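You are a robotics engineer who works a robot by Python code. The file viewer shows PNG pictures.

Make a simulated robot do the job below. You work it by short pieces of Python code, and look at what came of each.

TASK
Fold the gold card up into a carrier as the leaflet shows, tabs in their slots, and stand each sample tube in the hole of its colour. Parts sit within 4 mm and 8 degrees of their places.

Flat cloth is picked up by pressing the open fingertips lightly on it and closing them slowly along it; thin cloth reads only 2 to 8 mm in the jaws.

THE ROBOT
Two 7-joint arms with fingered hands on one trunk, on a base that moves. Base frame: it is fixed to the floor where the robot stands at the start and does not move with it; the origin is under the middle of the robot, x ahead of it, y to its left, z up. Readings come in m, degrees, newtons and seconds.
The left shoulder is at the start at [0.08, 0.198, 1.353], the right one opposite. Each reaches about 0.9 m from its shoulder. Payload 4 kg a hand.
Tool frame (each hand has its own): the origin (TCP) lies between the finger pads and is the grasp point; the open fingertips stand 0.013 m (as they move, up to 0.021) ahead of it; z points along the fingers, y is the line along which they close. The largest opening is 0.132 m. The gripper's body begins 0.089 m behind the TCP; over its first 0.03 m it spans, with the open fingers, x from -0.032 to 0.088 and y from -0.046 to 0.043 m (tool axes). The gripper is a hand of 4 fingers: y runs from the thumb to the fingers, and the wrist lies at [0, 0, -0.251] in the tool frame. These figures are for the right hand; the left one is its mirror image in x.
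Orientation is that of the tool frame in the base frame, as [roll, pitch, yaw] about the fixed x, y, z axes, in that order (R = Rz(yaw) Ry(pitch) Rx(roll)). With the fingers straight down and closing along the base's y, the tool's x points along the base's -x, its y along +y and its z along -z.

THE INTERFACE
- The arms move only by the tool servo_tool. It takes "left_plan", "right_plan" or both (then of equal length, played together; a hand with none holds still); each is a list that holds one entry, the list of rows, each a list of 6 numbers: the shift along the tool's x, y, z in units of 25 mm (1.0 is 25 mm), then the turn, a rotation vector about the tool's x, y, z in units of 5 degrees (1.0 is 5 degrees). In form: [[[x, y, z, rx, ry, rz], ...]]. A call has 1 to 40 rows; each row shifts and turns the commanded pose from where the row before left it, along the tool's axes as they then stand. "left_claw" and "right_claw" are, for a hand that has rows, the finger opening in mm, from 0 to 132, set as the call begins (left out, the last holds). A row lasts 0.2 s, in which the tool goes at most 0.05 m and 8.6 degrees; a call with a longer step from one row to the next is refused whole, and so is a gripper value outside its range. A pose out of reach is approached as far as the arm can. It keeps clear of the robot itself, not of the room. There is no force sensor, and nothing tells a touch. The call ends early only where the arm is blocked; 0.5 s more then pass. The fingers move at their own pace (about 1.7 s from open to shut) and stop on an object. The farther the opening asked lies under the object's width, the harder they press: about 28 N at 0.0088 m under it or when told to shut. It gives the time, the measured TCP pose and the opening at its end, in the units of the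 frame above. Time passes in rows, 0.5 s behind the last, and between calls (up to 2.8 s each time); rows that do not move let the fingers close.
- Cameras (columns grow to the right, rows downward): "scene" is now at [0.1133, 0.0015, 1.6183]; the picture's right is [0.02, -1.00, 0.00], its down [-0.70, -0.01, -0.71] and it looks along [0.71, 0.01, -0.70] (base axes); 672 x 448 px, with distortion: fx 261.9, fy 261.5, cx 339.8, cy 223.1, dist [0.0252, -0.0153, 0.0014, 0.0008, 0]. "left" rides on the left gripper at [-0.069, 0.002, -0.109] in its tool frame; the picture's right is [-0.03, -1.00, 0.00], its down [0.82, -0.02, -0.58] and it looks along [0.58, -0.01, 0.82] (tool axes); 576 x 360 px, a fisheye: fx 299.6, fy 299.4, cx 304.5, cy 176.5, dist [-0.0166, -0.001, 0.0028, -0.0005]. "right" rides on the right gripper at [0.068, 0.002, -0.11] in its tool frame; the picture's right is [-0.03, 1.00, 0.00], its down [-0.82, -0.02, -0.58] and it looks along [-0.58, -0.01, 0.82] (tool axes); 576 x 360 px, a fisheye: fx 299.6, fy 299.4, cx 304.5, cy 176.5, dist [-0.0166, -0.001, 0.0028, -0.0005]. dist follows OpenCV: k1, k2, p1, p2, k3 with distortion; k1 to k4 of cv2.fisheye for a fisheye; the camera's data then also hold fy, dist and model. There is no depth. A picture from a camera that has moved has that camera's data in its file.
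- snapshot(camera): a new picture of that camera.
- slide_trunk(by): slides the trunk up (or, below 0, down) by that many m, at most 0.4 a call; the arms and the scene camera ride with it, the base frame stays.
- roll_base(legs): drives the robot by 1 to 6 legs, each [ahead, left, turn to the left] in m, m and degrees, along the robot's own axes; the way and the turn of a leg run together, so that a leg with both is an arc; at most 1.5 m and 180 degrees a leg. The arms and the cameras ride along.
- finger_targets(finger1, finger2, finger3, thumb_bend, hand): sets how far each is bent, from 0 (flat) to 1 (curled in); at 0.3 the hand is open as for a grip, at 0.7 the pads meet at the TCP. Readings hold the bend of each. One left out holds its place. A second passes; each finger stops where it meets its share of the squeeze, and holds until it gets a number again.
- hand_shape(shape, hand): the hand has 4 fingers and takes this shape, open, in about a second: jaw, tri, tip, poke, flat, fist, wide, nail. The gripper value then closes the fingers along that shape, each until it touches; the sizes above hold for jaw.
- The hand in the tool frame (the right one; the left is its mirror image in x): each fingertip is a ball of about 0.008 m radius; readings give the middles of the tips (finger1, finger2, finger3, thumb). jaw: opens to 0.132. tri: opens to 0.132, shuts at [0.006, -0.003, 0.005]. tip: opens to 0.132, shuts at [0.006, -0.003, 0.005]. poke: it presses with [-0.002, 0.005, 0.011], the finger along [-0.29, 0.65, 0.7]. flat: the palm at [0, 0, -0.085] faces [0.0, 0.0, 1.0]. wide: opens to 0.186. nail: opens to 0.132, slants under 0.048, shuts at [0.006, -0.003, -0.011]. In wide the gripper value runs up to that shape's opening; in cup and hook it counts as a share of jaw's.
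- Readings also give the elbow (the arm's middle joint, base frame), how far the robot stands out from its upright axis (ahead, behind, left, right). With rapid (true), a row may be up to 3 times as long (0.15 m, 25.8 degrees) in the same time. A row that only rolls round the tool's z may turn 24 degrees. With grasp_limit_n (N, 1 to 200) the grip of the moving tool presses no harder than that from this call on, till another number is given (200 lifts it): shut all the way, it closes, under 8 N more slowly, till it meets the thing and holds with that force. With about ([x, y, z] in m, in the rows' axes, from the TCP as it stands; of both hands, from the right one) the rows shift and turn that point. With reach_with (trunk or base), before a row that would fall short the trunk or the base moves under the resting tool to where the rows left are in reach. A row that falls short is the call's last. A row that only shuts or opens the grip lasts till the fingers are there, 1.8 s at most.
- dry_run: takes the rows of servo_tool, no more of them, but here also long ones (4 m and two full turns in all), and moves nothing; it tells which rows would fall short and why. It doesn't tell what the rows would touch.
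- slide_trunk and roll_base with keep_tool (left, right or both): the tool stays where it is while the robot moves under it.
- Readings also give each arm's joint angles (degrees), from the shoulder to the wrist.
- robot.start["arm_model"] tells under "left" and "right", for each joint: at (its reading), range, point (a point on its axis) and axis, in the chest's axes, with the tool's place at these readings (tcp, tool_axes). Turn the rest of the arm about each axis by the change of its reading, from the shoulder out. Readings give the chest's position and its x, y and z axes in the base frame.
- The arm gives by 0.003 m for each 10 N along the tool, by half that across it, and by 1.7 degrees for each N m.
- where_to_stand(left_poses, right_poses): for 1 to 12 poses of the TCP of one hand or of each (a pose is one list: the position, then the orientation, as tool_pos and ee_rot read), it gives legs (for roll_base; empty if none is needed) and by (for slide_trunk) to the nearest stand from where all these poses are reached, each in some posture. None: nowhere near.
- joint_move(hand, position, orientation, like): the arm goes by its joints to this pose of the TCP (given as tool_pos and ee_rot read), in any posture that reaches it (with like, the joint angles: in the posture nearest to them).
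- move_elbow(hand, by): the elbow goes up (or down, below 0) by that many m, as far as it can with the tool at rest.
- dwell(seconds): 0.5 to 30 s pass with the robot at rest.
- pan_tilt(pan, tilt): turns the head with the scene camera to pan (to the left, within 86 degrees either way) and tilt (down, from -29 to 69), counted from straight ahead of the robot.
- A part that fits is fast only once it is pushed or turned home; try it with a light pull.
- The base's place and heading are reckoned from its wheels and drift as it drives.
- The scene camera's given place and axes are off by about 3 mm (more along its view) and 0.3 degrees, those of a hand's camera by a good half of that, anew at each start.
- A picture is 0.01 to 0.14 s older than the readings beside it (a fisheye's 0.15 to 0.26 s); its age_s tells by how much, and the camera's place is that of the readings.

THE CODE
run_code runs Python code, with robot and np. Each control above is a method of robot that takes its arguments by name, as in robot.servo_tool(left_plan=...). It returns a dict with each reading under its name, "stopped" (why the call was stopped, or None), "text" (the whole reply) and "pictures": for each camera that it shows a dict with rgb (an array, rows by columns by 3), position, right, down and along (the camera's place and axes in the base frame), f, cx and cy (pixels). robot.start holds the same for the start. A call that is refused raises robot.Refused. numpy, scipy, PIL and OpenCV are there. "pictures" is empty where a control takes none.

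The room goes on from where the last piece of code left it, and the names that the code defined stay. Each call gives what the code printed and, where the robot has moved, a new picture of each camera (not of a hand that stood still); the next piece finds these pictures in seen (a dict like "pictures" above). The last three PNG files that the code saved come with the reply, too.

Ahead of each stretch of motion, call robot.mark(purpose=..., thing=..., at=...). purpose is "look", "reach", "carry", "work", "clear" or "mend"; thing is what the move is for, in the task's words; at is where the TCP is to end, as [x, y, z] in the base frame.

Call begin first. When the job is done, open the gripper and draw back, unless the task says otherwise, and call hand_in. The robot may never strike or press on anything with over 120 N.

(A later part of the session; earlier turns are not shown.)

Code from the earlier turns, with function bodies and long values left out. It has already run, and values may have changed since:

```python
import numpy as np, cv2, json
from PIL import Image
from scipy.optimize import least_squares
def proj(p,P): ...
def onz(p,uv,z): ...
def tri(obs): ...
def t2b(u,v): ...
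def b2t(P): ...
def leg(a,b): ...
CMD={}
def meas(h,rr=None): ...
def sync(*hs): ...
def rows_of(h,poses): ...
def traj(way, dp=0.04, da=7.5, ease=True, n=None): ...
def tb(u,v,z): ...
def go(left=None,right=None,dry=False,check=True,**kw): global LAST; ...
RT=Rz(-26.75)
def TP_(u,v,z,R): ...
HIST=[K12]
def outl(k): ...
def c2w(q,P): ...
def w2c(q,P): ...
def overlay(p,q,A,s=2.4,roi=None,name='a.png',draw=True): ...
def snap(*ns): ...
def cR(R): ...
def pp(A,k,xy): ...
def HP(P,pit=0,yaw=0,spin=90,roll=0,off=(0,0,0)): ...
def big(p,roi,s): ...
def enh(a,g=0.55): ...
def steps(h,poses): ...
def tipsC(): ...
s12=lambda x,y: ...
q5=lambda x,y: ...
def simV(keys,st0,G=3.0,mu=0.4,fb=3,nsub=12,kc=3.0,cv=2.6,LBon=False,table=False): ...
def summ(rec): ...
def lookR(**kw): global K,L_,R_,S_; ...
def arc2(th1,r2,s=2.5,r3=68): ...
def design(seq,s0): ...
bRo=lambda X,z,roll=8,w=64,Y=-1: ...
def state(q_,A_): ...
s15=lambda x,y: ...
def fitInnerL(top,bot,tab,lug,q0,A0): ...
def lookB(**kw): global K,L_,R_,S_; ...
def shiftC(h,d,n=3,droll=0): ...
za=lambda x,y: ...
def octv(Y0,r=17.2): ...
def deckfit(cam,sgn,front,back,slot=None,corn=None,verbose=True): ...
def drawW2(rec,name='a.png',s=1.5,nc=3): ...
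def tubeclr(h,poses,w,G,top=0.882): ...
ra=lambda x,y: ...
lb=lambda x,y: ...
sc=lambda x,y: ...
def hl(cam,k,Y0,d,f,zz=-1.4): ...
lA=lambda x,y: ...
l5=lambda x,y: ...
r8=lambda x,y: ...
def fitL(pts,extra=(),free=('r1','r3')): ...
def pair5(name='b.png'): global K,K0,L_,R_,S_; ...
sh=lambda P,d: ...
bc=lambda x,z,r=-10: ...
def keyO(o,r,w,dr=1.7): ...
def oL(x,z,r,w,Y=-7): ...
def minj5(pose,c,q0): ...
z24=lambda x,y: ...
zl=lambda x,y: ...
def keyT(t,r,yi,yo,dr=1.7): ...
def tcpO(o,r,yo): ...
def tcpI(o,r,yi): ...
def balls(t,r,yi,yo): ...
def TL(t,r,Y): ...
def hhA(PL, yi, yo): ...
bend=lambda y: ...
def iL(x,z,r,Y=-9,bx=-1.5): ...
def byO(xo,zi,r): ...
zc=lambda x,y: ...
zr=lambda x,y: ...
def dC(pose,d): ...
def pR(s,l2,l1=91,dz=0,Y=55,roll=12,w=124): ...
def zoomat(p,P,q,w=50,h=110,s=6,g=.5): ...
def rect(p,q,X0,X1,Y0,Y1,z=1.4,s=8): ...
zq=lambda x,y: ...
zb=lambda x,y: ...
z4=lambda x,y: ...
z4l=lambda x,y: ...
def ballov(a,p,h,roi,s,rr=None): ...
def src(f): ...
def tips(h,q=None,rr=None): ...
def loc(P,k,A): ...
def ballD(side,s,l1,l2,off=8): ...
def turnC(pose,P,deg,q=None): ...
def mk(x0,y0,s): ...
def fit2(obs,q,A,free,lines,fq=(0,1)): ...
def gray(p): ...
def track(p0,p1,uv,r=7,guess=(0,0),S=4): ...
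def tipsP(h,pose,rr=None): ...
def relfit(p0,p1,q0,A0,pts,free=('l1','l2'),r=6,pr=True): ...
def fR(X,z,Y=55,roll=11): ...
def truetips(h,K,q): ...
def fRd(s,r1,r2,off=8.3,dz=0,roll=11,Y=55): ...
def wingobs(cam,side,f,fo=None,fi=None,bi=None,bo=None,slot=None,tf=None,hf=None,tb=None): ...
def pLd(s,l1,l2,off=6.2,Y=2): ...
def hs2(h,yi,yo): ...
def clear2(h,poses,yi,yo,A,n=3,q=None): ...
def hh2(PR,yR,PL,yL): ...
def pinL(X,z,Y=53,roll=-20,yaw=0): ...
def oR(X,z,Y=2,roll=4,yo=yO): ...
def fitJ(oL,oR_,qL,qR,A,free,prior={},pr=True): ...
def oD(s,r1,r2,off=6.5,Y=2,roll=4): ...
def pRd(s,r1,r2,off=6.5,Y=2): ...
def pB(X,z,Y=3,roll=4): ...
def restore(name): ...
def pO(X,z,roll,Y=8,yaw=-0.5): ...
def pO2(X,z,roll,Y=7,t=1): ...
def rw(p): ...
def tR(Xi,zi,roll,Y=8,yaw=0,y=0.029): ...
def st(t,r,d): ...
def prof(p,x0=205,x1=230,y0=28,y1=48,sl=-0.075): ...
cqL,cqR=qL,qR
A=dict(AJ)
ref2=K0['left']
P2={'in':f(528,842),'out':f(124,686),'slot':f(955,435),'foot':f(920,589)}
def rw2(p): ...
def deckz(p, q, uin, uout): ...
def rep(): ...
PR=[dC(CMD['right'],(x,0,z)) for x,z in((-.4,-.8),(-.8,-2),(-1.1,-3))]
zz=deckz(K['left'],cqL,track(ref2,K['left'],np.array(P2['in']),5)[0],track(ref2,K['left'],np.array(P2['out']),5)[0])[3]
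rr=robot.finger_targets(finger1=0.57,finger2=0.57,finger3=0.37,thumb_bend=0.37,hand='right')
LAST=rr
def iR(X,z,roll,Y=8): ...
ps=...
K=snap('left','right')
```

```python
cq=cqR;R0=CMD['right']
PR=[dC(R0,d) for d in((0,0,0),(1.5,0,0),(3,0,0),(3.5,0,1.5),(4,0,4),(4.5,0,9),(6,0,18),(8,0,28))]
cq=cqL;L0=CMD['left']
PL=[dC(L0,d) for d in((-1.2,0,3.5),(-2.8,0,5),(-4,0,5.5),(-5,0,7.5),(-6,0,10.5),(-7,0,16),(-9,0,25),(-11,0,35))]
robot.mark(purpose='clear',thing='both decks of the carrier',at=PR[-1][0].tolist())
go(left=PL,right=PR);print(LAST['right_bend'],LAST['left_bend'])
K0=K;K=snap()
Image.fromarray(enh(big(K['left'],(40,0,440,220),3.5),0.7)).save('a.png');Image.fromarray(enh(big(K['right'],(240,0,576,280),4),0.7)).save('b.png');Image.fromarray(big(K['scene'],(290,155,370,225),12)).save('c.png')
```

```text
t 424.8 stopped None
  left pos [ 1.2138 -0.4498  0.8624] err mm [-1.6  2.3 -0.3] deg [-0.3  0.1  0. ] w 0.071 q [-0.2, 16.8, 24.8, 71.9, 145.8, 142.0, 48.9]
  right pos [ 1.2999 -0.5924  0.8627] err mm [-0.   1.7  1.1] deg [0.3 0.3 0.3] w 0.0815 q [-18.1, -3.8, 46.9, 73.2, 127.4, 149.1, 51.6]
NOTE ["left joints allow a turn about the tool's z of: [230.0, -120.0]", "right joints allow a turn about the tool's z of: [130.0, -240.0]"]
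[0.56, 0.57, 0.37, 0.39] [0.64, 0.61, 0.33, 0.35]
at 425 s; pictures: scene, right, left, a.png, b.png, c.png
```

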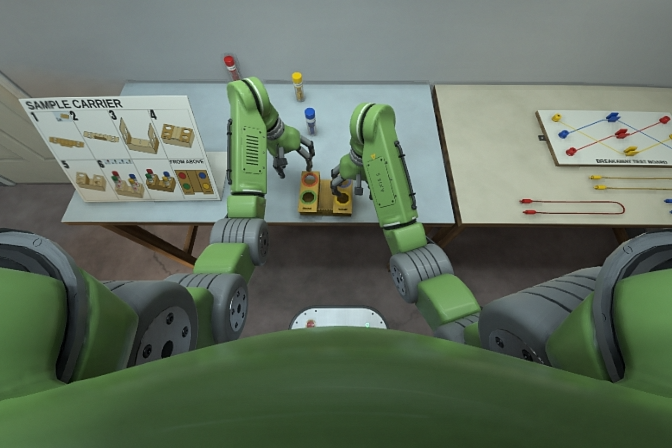

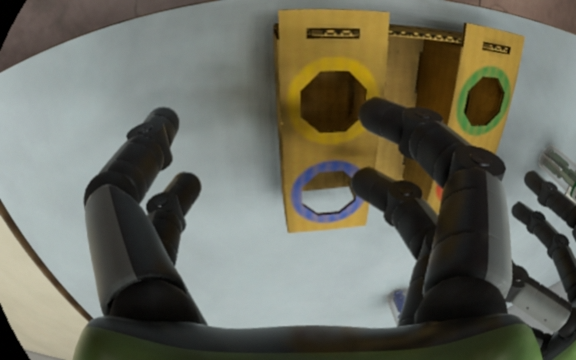

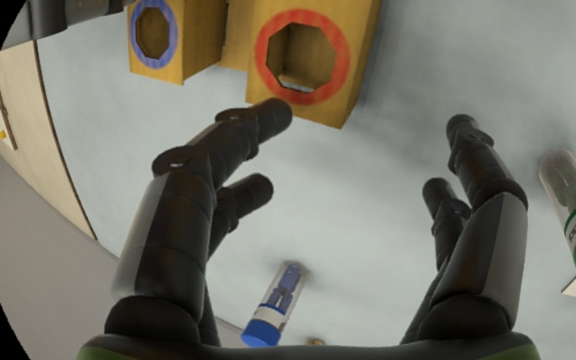

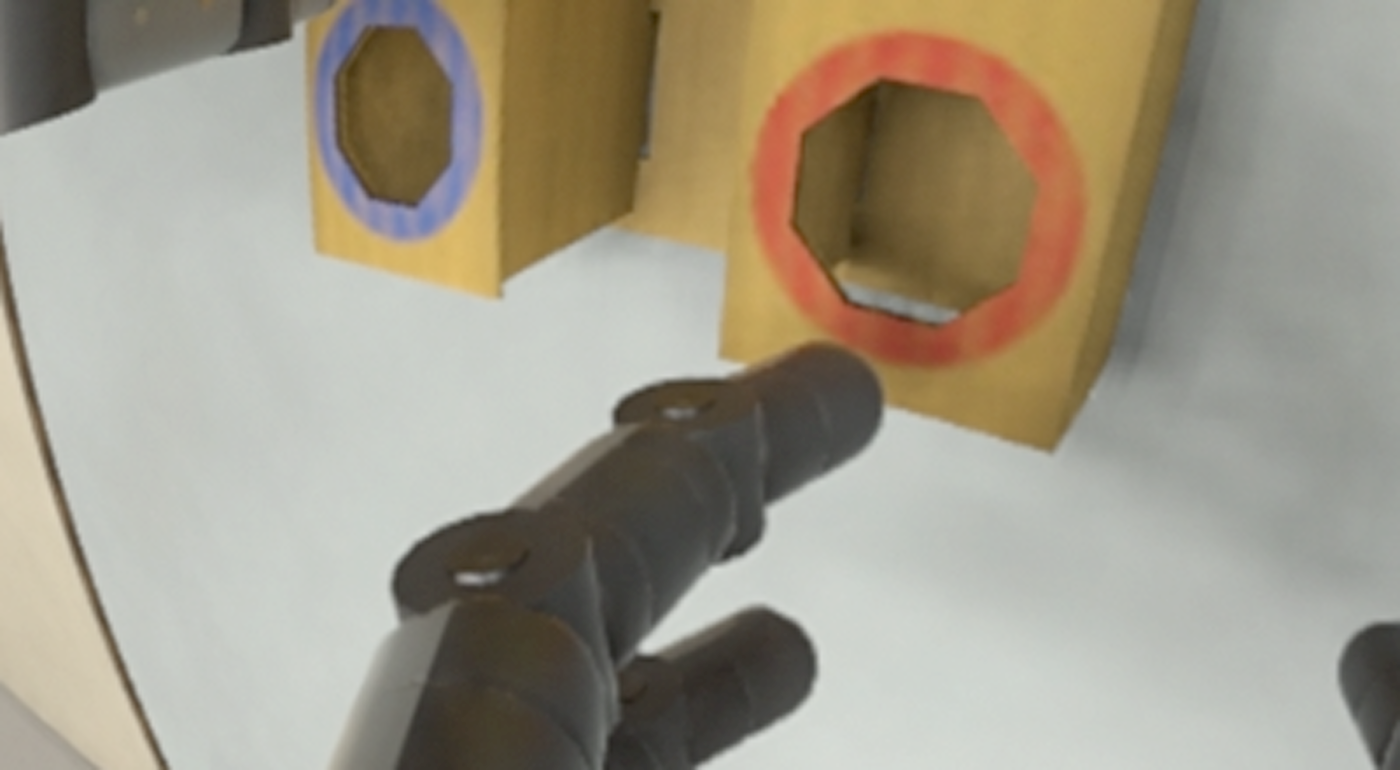

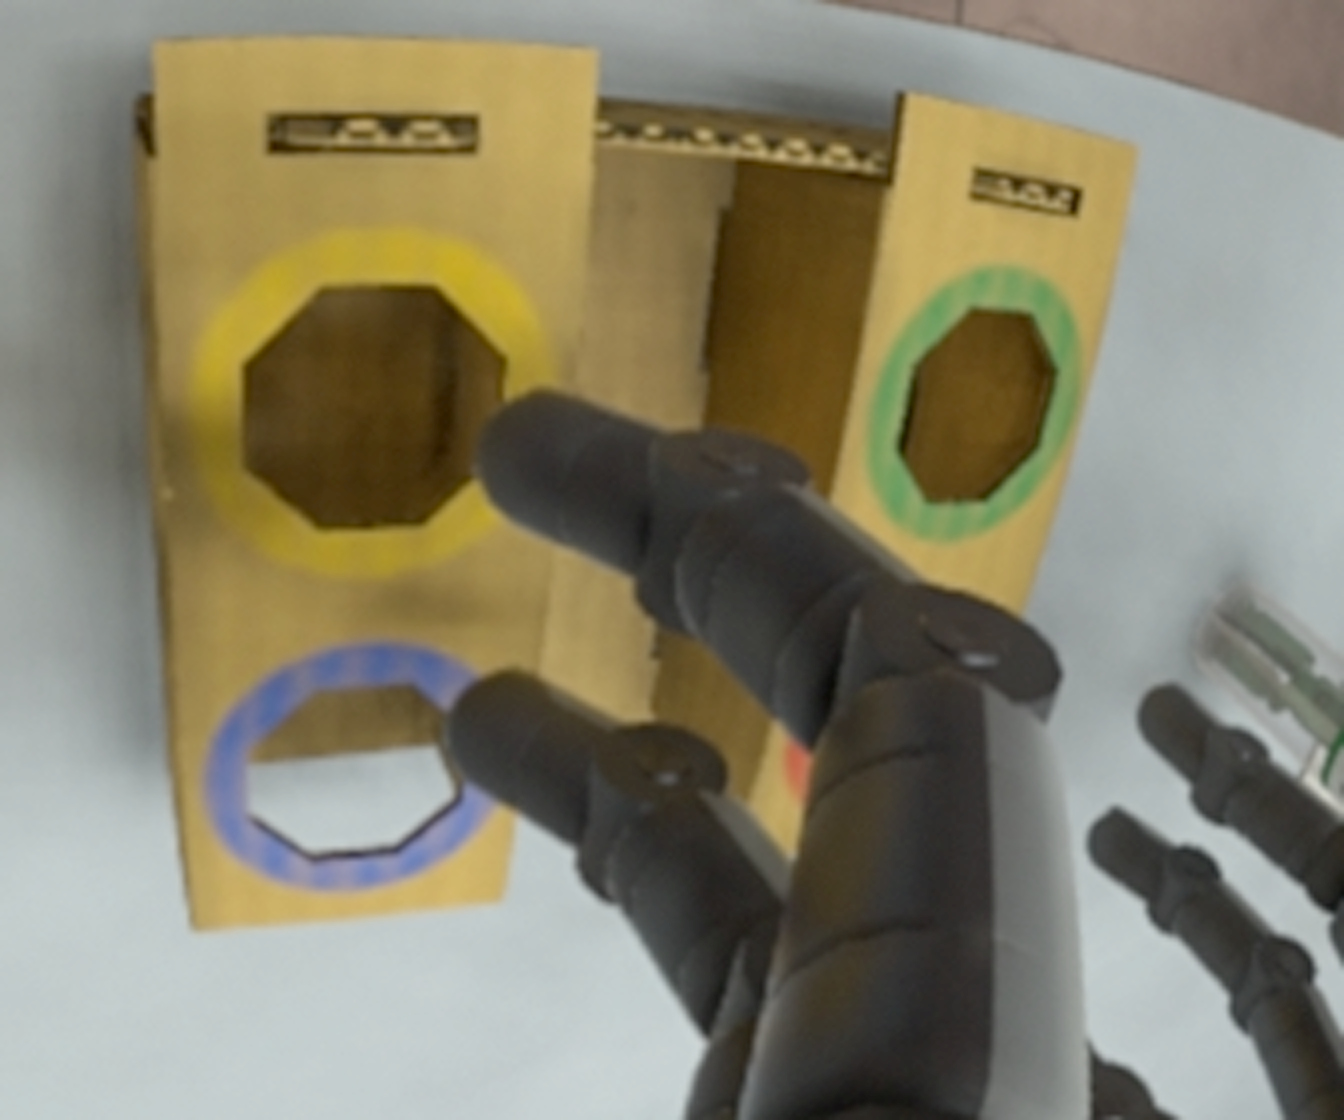

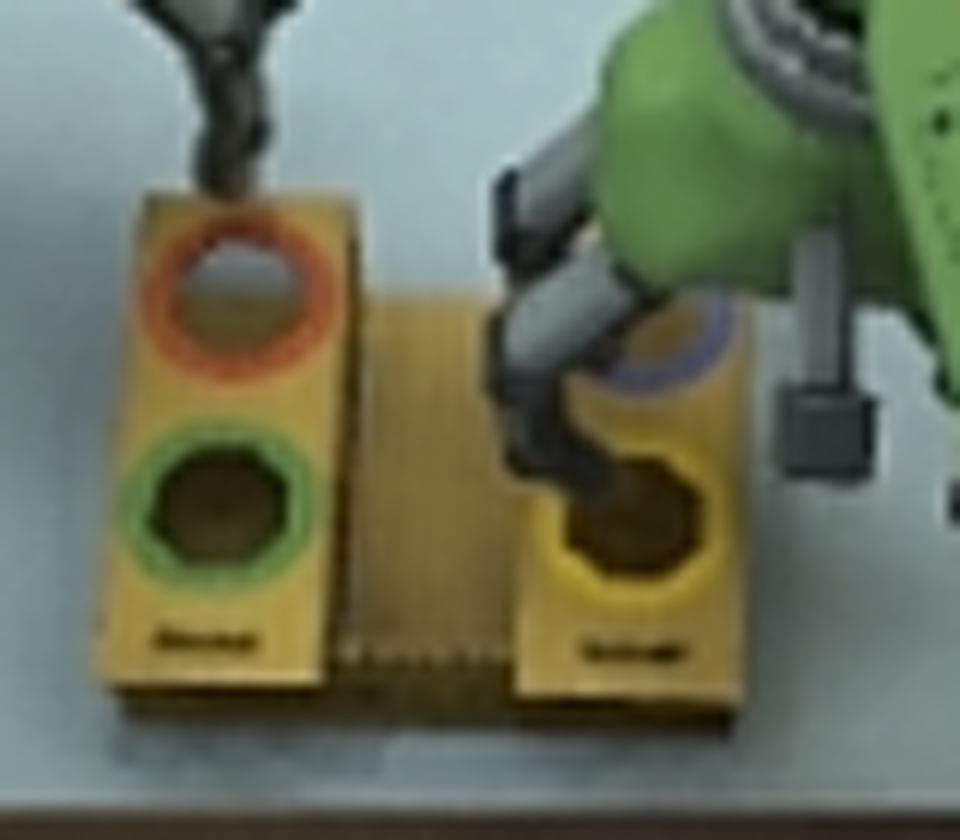

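```python
rr=robot.dwell(seconds=8);LAST=rr
K0=K;K=snap()
f=mk(40,0,3.5);g=mk(240,0,4)
for n,u in dict(r_in=f(499,298),r_out=f(316,250),r_foot=f(634,212),slot=f(645,158),l_in=f(721,357),l_out=f(1055,452),l_foot=f(1112,355)).items():
    print(n,(track(K0['left'],K['left'],np.array(u),5)[0]-np.array(u)).round(2))
for n,u in dict(l_fi=g(903,92),l_fo=g(1137,148),lslot=g(722,207),r_fi=g(598,48),r_fo=g(154,43),endw=g(760,145)).items():
    print(n,(track(K0['right'],K['right'],np.array(u),5)[0]-np.array(u)).round(2))
Image.fromarray(np.hstack([enh(big(k['left'],(200,0,250,75),12),0.6) for k in(K0,K)])).save('a.png');Image.fromarray(np.hstack([enh(big(k['right'],(395,25,445,185),6),0.55) for k in(K0,K)])).save('b.png')
```

```text
r_in [-0.38  0.12]
r_out [-0.25  0.12]
r_foot [-0.12  0.13]
slot [-0.5  -0.12]
l_in [-0.12  0.  ]
l_out [0.   0.25]
l_foot [0.   0.12]
l_fi [-1.    1.25]
l_fo [-0.62  1.12]
lslot [-0.62  1.  ]
r_fi [-0.75  1.75]
r_fo [-0.38  2.38]
endw [-0.88  1.62]
at 433 s; pictures: scene, a.png, b.png
```

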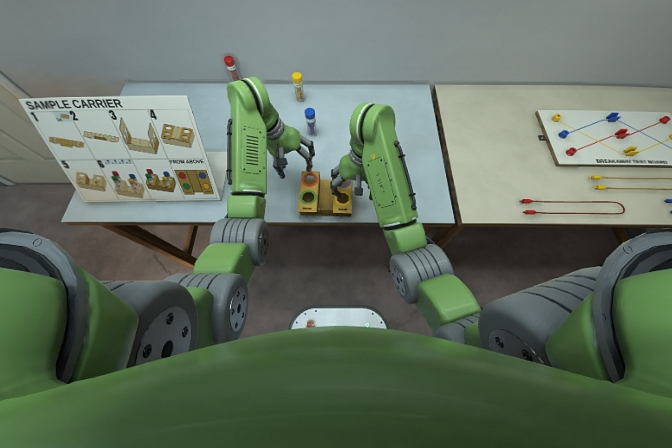

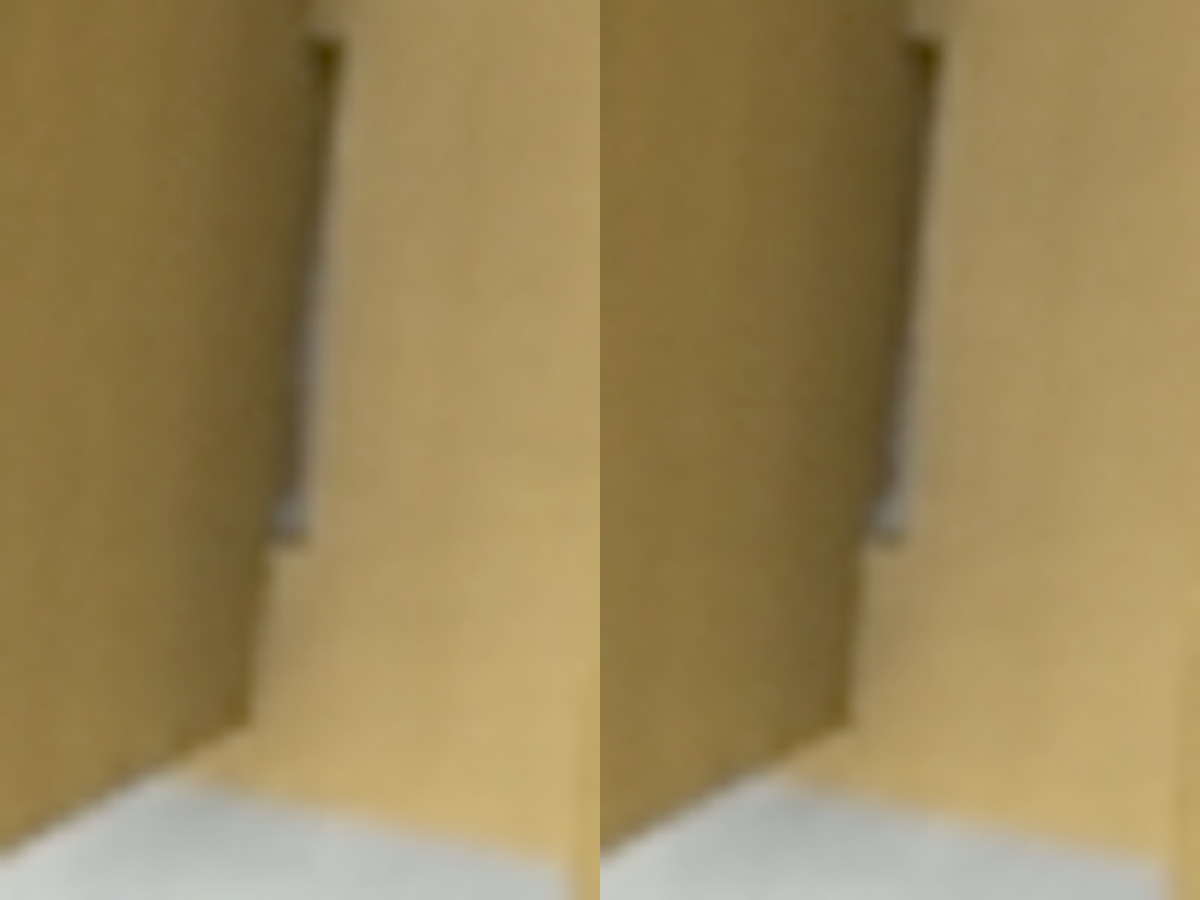

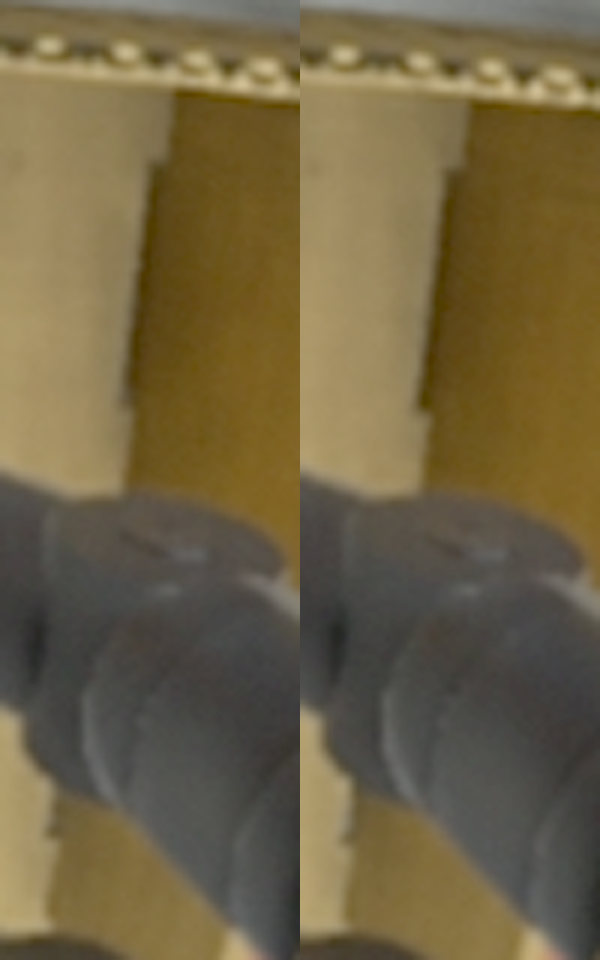

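```python
Lc,Rc,Sc=K['left'],K['right'],K['scene']
f=mk(40,0,3.5);g=mk(240,0,4)
def tr_(c,u): return track(K0[c],K[c],np.array(u),5)[0]
ol=[(Lc,'r2',(54.5,63.5,-1.2),f(498,298)),(Lc,'r2',(-1,63.5,-1.2),f(315,250)),(Lc,'r3',(43.5,57,-1.2),mk(200,0,12)(250,722)),(Lc,'base',(21.8,46.5,1.2),mk(200,0,12)(305,548)),(Lc,'base',(21.8,15.5,1.2),mk(200,0,12)(347,38)),
    (Lc,'l2',(54.5,63.5,-1.2),f(721,357)),(Lc,'l2',(-1,63.5,-1.2),f(1055,452)),(Lc,'l1',(0,63.5,-1.2),f(1112,355))]
orr=[(Rc,k,xy,tr_('right',g(*u))) for k,xy,u in(('r2',(54.5,-77,-1.2),(598,48)),('r2',(1,-77,-1.2),(154,43)),('r2',(54.5,63.5,-1.2),(503,902)),('r2',(-1,63.5,-1.2),(194,931)),
   ('r2',(13.5,-67.5,-1.2),(267,112)),('r2',(39.5,-67.5,-1.2),(480,115)),('r2',(39.5,-62.5,-1.2),(480,153)),('r2',(13.5,-62.5,-1.2),(267,154)),
   ('l2',(54.5,-77,-1.2),(905,92)),('l2',(1,-77,-1.2),(1138,148)),('l2',(39.5,-67.5,-1.2),(973,168)),('l2',(13.5,-62.5,-1.2),(1078,217)),('base',(-21.8,-46.5,1.2),(720,207)),('base',(-21.8,-15.5,1.2),(701,371)),('base',(-21.8,46.5,1.2),(649,660)))]
A.update(r1=89,r2=88,r3=92,l1=89,l2=88,l3=92)
qL,qR,AJ=fitJ(ol,orr,cqL,cqR,A,['r1','r2','r3','l1','l2'])
print('hinges',pp(AJ,'r3',(0,0)).round(1),pp(AJ,'l3',(0,0)).round(1),'tab',pp(AJ,'r3',(46.5,0)).round(1))
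print(deckz(Lc,qL,f(498,298),f(315,250)))
a=overlay(Rc,qR,AJ,4,(240,0,576,280),name='b.png');overlay(Lc,qL,AJ,3.5,(40,0,440,220),name='a.png');overlay(Sc,qR,AJ,12,(290,155,370,225),name='c.png');
```

```text
[ 0.8206  0.0844 -1.2304  0.7825] [ 0.8242  0.0818 -1.4034  0.7825] {'e': 89.0, 'r1': 88.3, 'r2': 90.2, 'r3': 92.8, 'l1': 88.8, 'l2': 89.1, 'l3': 92.0} [[-0.6, 0.1], [-1.5, 0.6], [0.2, -1.8], [0.2, -0.6], [0.1, 0.4], [-0.3, 0.4], [1.2, 0.5], [-0.3, -0.4], [0.2, 0.2], [0.7, -1.1], [0.3, -0.4], [-1.0, 0.4], [0.1, 0.3], [0.1, 0.0], [-0.5, 0.2], [0.3, 0.1], [0.0, -0.1], [-0.6, -1.1], [-0.3, -0.4], [-0.4, -0.1], [-0.2, 2.4], [-0.2, 1.6], [0.8, -0.8]]
hinges [[24.7  0.  45.7]] [[-24.3   0.   46.3]] tab [[25.7  0.  -0.8]]
(array([ 90.6 , 177.01,  -0.82]), array([ 0.05,  0.11, -0.08, -0.12]), 'hinge z', np.float64(47.1))
at 433 s; pictures: b.png, a.png, c.png
```

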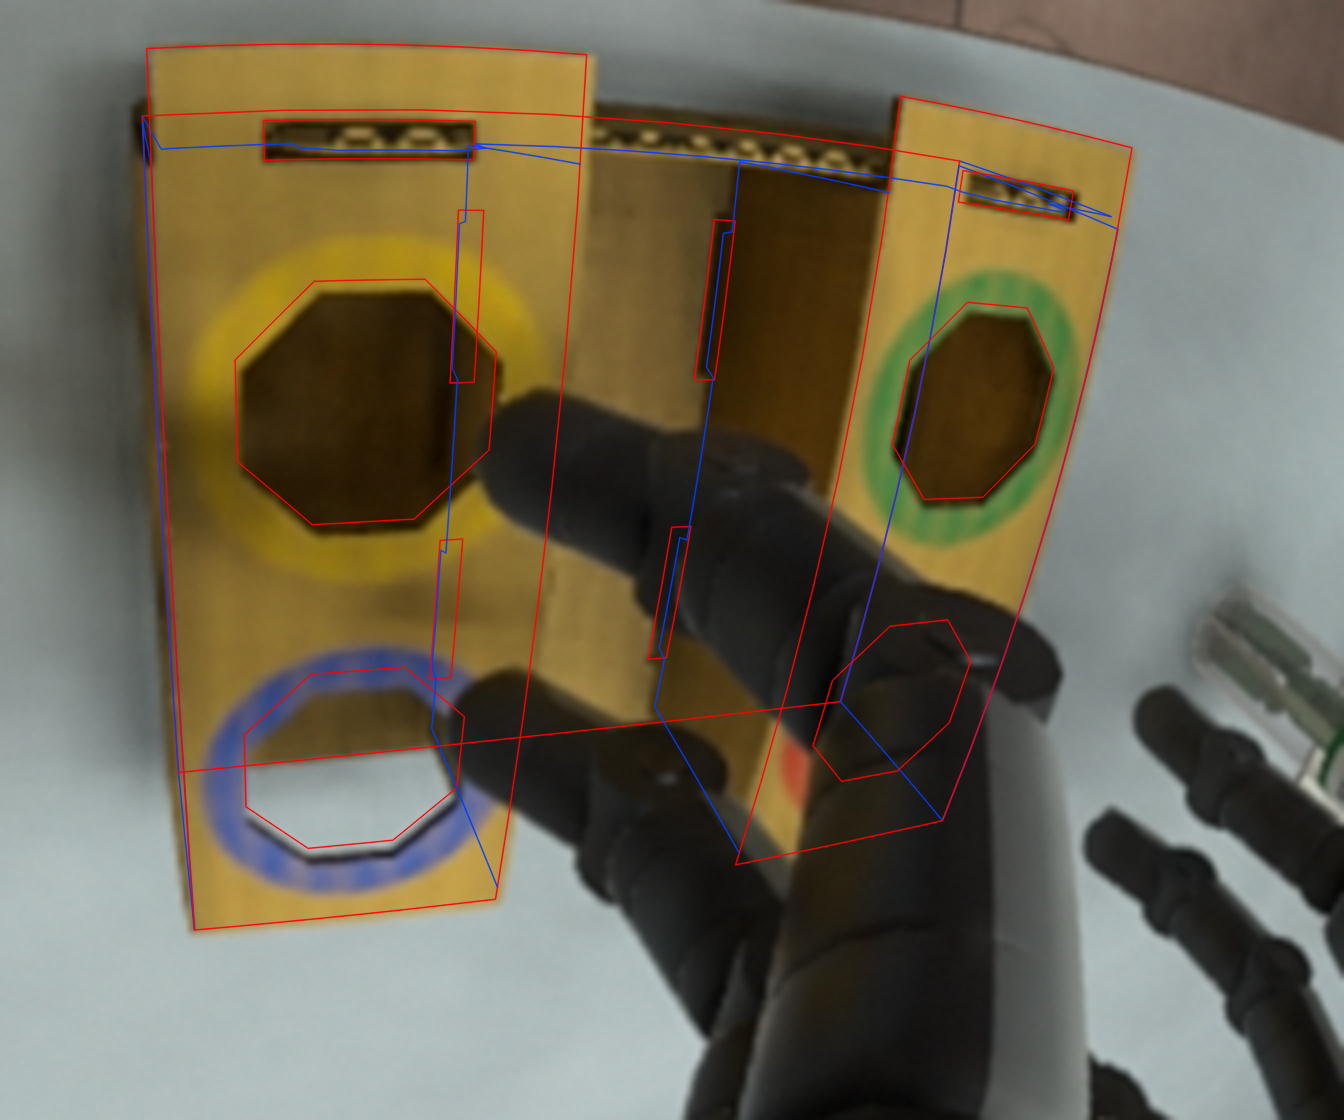

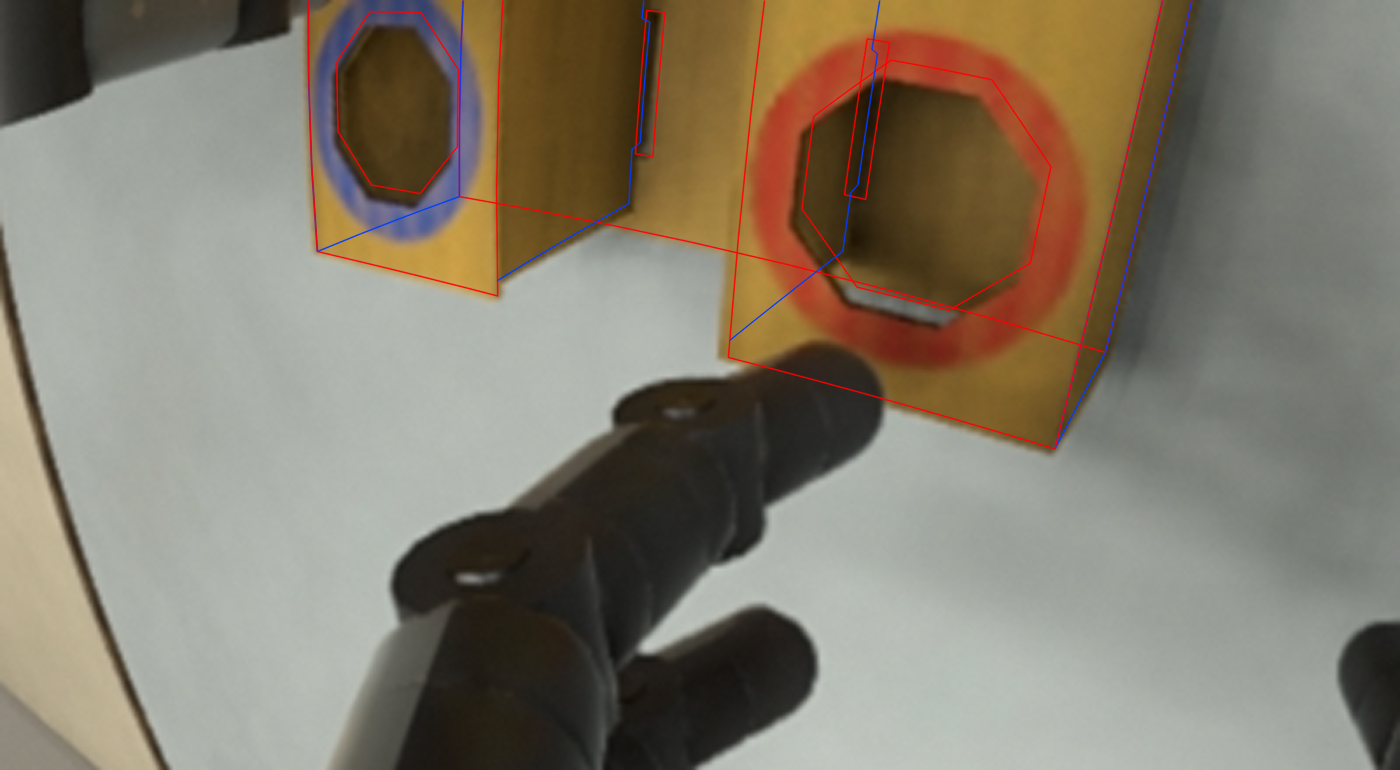

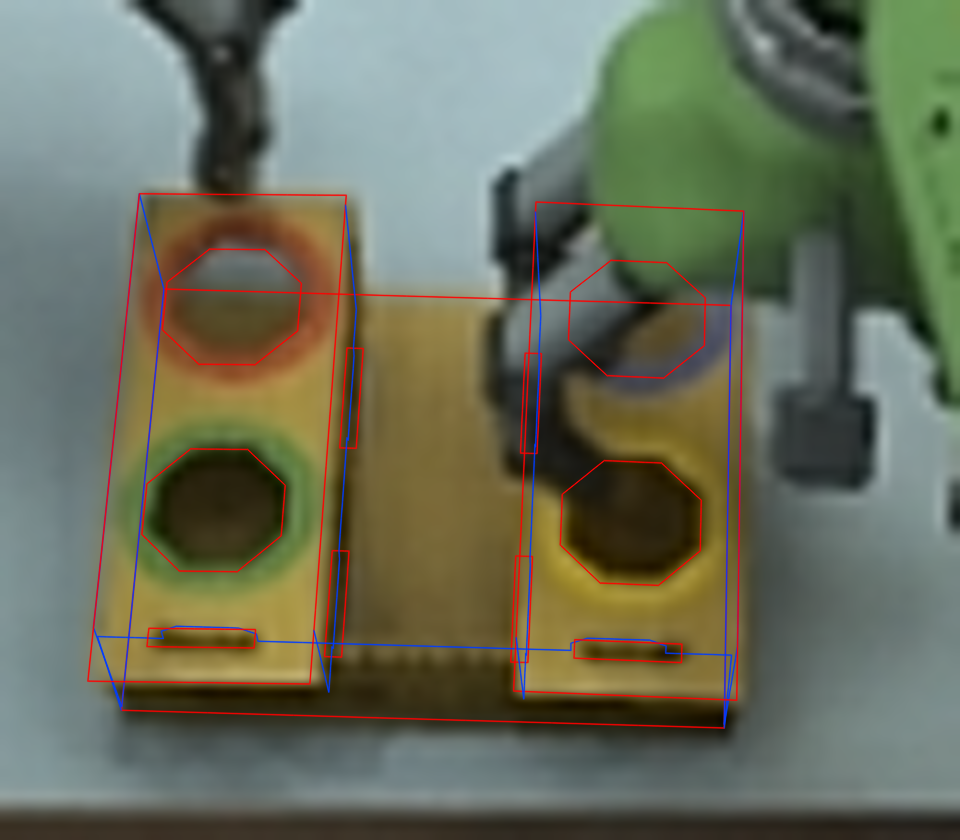

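```python
cqL,cqR=qL,qR;A=dict(AJ)
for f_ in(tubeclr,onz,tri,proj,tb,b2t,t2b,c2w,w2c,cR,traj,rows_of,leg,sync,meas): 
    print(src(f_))
print(RT,TP_)
g0=t2b([0.597,0.142,0.83]) if len(np.shape(t2b([0.597,0.142,0.83])))==1 else t2b([0.597,0.142,0.83])[0]
for i,k in enumerate(HIST):
    for c,p in k.items():
        if c=='scene' or i<len(HIST)-70: continue
        u=proj(p,np.array([g0-[0,0,.048],g0+[0,0,.05]]))
        if (u>10).all() and (u[:,0]<560).all() and (u[:,1]<320).all() and (g0-p['position'])@p['along']>0: print(i-len(HIST),c,u.round(0).tolist(),np.linalg.norm(g0-p['position']).round(3))
```

```text
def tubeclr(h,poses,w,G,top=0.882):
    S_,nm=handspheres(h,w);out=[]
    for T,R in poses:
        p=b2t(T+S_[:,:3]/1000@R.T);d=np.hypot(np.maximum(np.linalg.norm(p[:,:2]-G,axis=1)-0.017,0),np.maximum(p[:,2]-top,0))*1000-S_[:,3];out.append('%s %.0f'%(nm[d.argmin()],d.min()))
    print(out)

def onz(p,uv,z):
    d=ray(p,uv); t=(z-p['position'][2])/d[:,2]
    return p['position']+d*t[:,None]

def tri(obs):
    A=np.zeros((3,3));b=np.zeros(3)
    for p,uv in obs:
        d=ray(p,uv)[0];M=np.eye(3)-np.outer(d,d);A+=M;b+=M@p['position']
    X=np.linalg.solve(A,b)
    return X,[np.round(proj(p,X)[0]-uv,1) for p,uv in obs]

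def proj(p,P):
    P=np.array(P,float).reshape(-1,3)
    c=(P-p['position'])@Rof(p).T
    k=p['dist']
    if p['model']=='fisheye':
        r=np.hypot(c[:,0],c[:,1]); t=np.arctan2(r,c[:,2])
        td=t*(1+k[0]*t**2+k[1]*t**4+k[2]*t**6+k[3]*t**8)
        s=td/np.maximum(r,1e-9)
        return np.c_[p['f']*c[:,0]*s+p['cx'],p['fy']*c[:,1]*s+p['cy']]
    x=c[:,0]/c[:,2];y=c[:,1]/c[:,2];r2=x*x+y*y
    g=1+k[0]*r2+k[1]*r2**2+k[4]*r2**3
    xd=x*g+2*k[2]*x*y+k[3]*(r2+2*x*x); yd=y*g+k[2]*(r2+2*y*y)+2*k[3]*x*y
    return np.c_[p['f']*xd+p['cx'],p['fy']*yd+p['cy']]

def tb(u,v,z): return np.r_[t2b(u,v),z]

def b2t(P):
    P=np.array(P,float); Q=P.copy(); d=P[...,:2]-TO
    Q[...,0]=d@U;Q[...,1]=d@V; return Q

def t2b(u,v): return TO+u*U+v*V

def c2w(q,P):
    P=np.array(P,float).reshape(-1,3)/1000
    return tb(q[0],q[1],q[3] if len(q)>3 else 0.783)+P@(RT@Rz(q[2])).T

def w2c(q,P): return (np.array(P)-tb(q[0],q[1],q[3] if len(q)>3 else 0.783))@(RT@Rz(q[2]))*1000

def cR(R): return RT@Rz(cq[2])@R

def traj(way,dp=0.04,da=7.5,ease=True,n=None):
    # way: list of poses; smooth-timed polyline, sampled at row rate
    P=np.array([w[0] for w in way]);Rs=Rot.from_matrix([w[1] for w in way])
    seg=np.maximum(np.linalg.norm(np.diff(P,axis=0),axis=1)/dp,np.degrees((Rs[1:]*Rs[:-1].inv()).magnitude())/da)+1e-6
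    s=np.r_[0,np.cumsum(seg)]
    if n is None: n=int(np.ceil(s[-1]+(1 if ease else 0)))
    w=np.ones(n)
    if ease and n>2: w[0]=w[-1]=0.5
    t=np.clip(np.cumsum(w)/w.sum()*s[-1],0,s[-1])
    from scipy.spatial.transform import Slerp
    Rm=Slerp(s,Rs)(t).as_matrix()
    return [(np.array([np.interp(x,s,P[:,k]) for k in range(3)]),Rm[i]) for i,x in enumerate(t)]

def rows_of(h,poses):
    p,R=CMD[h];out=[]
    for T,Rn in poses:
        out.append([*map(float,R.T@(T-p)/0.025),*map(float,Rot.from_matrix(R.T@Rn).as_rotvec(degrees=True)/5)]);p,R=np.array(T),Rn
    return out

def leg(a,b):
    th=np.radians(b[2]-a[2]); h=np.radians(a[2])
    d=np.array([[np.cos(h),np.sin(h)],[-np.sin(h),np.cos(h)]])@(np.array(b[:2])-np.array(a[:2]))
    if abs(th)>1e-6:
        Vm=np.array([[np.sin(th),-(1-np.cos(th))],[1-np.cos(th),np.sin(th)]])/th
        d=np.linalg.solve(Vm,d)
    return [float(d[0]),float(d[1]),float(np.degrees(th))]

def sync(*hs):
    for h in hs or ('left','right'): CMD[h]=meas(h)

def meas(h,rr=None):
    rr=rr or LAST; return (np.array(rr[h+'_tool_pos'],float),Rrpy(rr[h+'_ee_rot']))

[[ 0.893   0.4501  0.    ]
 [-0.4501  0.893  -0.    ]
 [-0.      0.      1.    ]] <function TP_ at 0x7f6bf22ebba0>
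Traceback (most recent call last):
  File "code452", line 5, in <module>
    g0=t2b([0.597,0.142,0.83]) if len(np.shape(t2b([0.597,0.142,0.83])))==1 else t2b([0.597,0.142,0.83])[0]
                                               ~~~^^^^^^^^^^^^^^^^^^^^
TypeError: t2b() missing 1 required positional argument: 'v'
at 433 s; pictures: none, as the robot has not moved
```

```python
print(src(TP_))
for name,(u_,v_) in dict(green=(0.597,0.142),blue=(0.770,0.335),yellow=(0.718,0.502),red=(0.468,0.592)).items():
    g0=tb(u_,v_,0.832);out=[]
    for i,k in enumerate(HIST):
        for c,p in k.items():
            if c=='scene' or i<len(HIST)-75: continue
            u=proj(p,np.array([g0-[0,0,.05],g0+[0,0,.05]]))
            if (u>10).all() and (u[:,0]<566).all() and (u[:,1]<335).all() and (g0-p['position'])@p['along']>0: out.append((i,c[0],u.round(0).astype(int).ravel().tolist(),round(float(np.linalg.norm(g0-p['position'])),2)))
    print(name,len(out),out[::max(1,len(out)//14)])
print(len(HIST))
```

```text
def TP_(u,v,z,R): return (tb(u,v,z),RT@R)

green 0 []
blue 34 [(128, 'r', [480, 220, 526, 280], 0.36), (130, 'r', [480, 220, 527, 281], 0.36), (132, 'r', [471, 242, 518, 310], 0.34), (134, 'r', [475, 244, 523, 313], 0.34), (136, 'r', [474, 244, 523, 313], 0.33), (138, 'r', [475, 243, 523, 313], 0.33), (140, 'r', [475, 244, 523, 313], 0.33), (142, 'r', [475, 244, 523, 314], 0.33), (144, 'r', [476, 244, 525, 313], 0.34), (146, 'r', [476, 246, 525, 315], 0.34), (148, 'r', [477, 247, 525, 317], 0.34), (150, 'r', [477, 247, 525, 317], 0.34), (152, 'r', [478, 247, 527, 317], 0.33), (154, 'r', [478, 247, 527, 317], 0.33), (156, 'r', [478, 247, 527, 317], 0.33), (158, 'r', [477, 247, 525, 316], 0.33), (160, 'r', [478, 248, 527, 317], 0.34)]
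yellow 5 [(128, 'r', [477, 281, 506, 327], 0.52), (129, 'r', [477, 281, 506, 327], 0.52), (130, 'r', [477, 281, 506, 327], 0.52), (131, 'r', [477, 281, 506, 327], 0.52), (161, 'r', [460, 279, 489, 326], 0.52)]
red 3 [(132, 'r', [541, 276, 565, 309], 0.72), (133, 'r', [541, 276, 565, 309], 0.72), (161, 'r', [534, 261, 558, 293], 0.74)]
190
at 433 s; pictures: none, as the robot has not moved
```

```python
idx=[i for i,k in enumerate(HIST) if 'scene' in k and 'left' in k];print(idx[-10:])
for i in range(150,170):
    k=HIST[i]
    if 'left' in k: print(i,list(k),b2t(k['left']['position']).round(3),proj(k['left'],np.array([tb(.597,.142,.782),tb(.597,.142,.882)])).round(0).ravel())
Image.fromarray(enh(big(K['left'],(225,245,335,355),10),0.8)).save('a.png')
```

```text
[151, 152, 155, 158, 159, 160, 161, 162, 188, 189]
150 ['scene', 'left', 'right'] [0.822 0.006 0.93 ] [510. 201. 571. 281.]
151 ['scene', 'left', 'right'] [0.826 0.007 0.928] [515. 202. 576. 282.]
152 ['scene', 'left', 'right'] [0.826 0.007 0.928] [515. 202. 576. 282.]
153 ['left', 'right'] [0.828 0.006 0.926] [517. 203. 578. 283.]
154 ['left', 'right'] [0.828 0.007 0.925] [519. 204. 580. 284.]
155 ['scene', 'left', 'right'] [0.828 0.007 0.925] [519. 204. 580. 284.]
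156 ['left', 'right'] [0.828 0.007 0.925] [518. 203. 580. 284.]
157 ['left', 'right'] [0.84  0.009 0.915] [501. 188. 569. 260.]
158 ['scene', 'left', 'right'] [0.84  0.009 0.915] [501. 188. 569. 260.]
159 ['scene', 'left', 'right'] [0.818 0.006 0.915] [543. 225. 596. 318.]
160 ['scene', 'left', 'right'] [0.741 0.08  0.934] [586. 197. 643. 332.]
161 ['scene', 'left', 'right'] [0.744 0.079 0.934] [588. 201. 644. 336.]
162 ['scene', 'left', 'right'] [0.743 0.081 0.935] [590. 197. 647. 332.]
163 ['left', 'right'] [0.744 0.079 0.935] [589. 198. 644. 333.]
164 ['left', 'right'] [0.743 0.08  0.937] [587. 195. 644. 328.]
166 ['left', 'right'] [0.743 0.08  0.934] [589. 199. 645. 336.]
167 ['left', 'right'] [0.735 0.079 0.937] [580. 193. 636. 329.]
168 ['left', 'right'] [0.734 0.08  0.938] [579. 191. 636. 326.]
169 ['left', 'right'] [0.734 0.08  0.938] [579. 191. 635. 326.]
at 433 s; pictures: a.png
```

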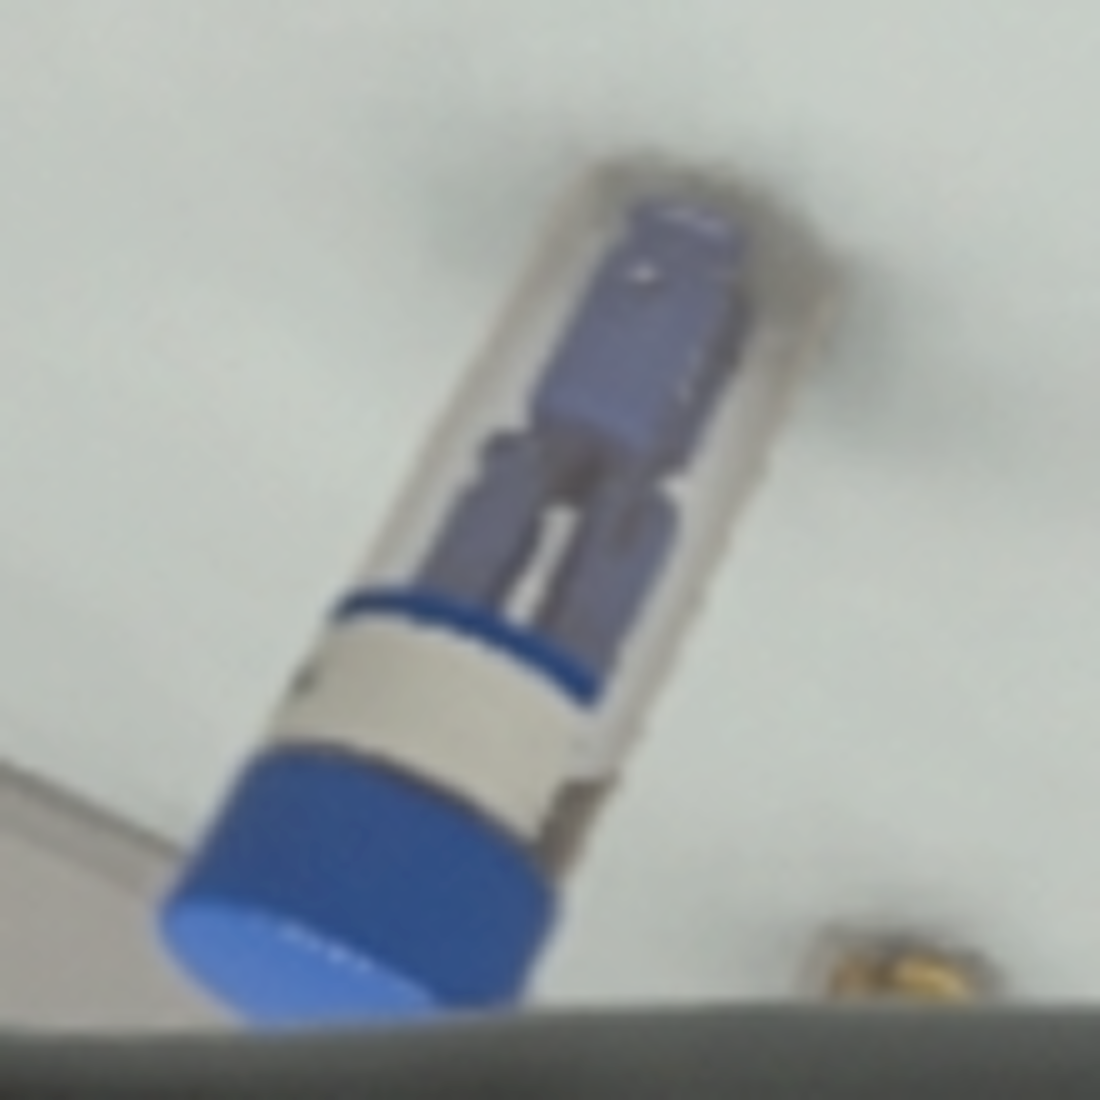

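```python
ZT=0.782
def circ(c,z,r,n=180):
    a=np.linspace(0,2*np.pi,n);return np.array([tb(c[0],c[1],z)+np.array([np.cos(x),np.sin(x),0])*r/1000 for x in a])
def sil(p,c,z0,z1,r,n=80):
    P=tb(c[0],c[1],0)[:2];d=p['position'][:2]-P;L=np.linalg.norm(d);a0=np.arctan2(d[1],d[0]);da=np.arccos(min(r/1000/L,1))
    return [np.array([[*(P+r/1000*np.array([np.cos(a0+s*da),np.sin(a0+s*da)])),z] for z in np.linspace(z0,z1,n)]) for s in(1,-1)]
def tcurves(p,c,T_):
    H,hc,rb,rc=T_;z1=ZT+(H-hc)/1000;z2=ZT+H/1000
    return dict(bot=[circ(c,ZT,rb)],body=sil(p,c,ZT,z1,rb),capb=[circ(c,z1,rc)],cap=sil(p,c,z1,z2,rc),top=[circ(c,z2,rc)])
def pdist(cs,uv):
    best=1e9
    for c in cs:
        a=c[:-1];t=c[1:]-a;s=np.clip(((uv-a)*t).sum(1)/np.maximum((t*t).sum(1),1e-12),0,1);d=np.linalg.norm(a+s[:,None]*t-uv,axis=1);j=d.argmin()
        if d[j]<abs(best): e=uv-a[j];best=d[j]*np.sign(t[j,0]*e[1]-t[j,1]*e[0])
    return best
def tfit(obs,c,T_,free=(0,1,2,3),pr=True):
    def un(x):
        T2=list(T_)
        for j,i in enumerate(free): T2[i]=x[2+j]
        return x[:2]/1000,T2
    def rs(x):
        c2,T2=un(x);o=[]
        for p,pts in obs:
            cv={k:[proj(p,v) for v in vs] for k,vs in tcurves(p,c2,T2).items()}
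            for k,us in pts.items():
                for u in us:
                    if k=='topc': o+=list(proj(p,tb(*c2,ZT+T2[0]/1000))[0]-u)
                    elif k=='botc': o+=list(proj(p,tb(*c2,ZT))[0]-u)
                    else: o.append(pdist(cv[k],np.array(u)))
        return np.array(o)
    f=least_squares(rs,np.r_[np.array(c)*1000,[T_[i] for i in free]],loss='soft_l1',diff_step=1e-4);c2,T2=un(f.x)
    if pr: print(c2.round(4),np.round(T2,1),f.fun.round(1).tolist())
    return c2,T2
def tov(p,c,T_,roi,s,g=0.8):
    a=enh(big(p,roi,s),g).copy()
    for vs in tcurves(p,c,T_).values():
        for v in vs:
            uv=(proj(p,v)-roi[:2]+.5)*s-.5;cv2.polylines(a,[(uv*8).round().astype(np.int32)],False,(255,0,0),1,cv2.LINE_AA,3)
    return a
f=mk(225,245,10);F=lambda f,l:[np.array(f(*u)) for u in l]
ob=[(K['left'],dict(body=F(f,[(560,205),(465,385),(368,555),(840,310),(750,510),(640,730),(588,835)]),bot=F(f,[(640,158),(720,175),(800,232)]),capb=F(f,[(310,750),(420,778),(520,848)]),cap=F(f,[(245,780),(182,878),(552,915),(525,985)]),top=F(f,[(220,900),(330,935),(430,993),(162,920),(200,985)])))]
cB,TD=tfit(ob,(0.770,0.335),[100,20,14.5,16.5])
Image.fromarray(tov(K['left'],cB,TD,(225,245,335,355),10)).save('a.png')
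Image.fromarray(enh(big(HIST[158]['left'],(480,160,576,290),9),0.8)).save('b.png')
Image.fromarray(big(HIST[158]['scene'],(220,50,330,200),8)).save('c.png')
```

```text
[0.7597 0.3244] [102.8  16.1  14.4  14.7] [-0.3, -0.5, -0.0, -0.8, -0.7, 0.1, 0.4, 0.9, -2.9, 0.4, -0.1, 0.4, -0.3, -0.4, 0.4, 0.7, 0.1, 0.4, 0.3, 0.1, 0.3, 0.9]
at 433 s; pictures: a.png, b.png, c.png
```

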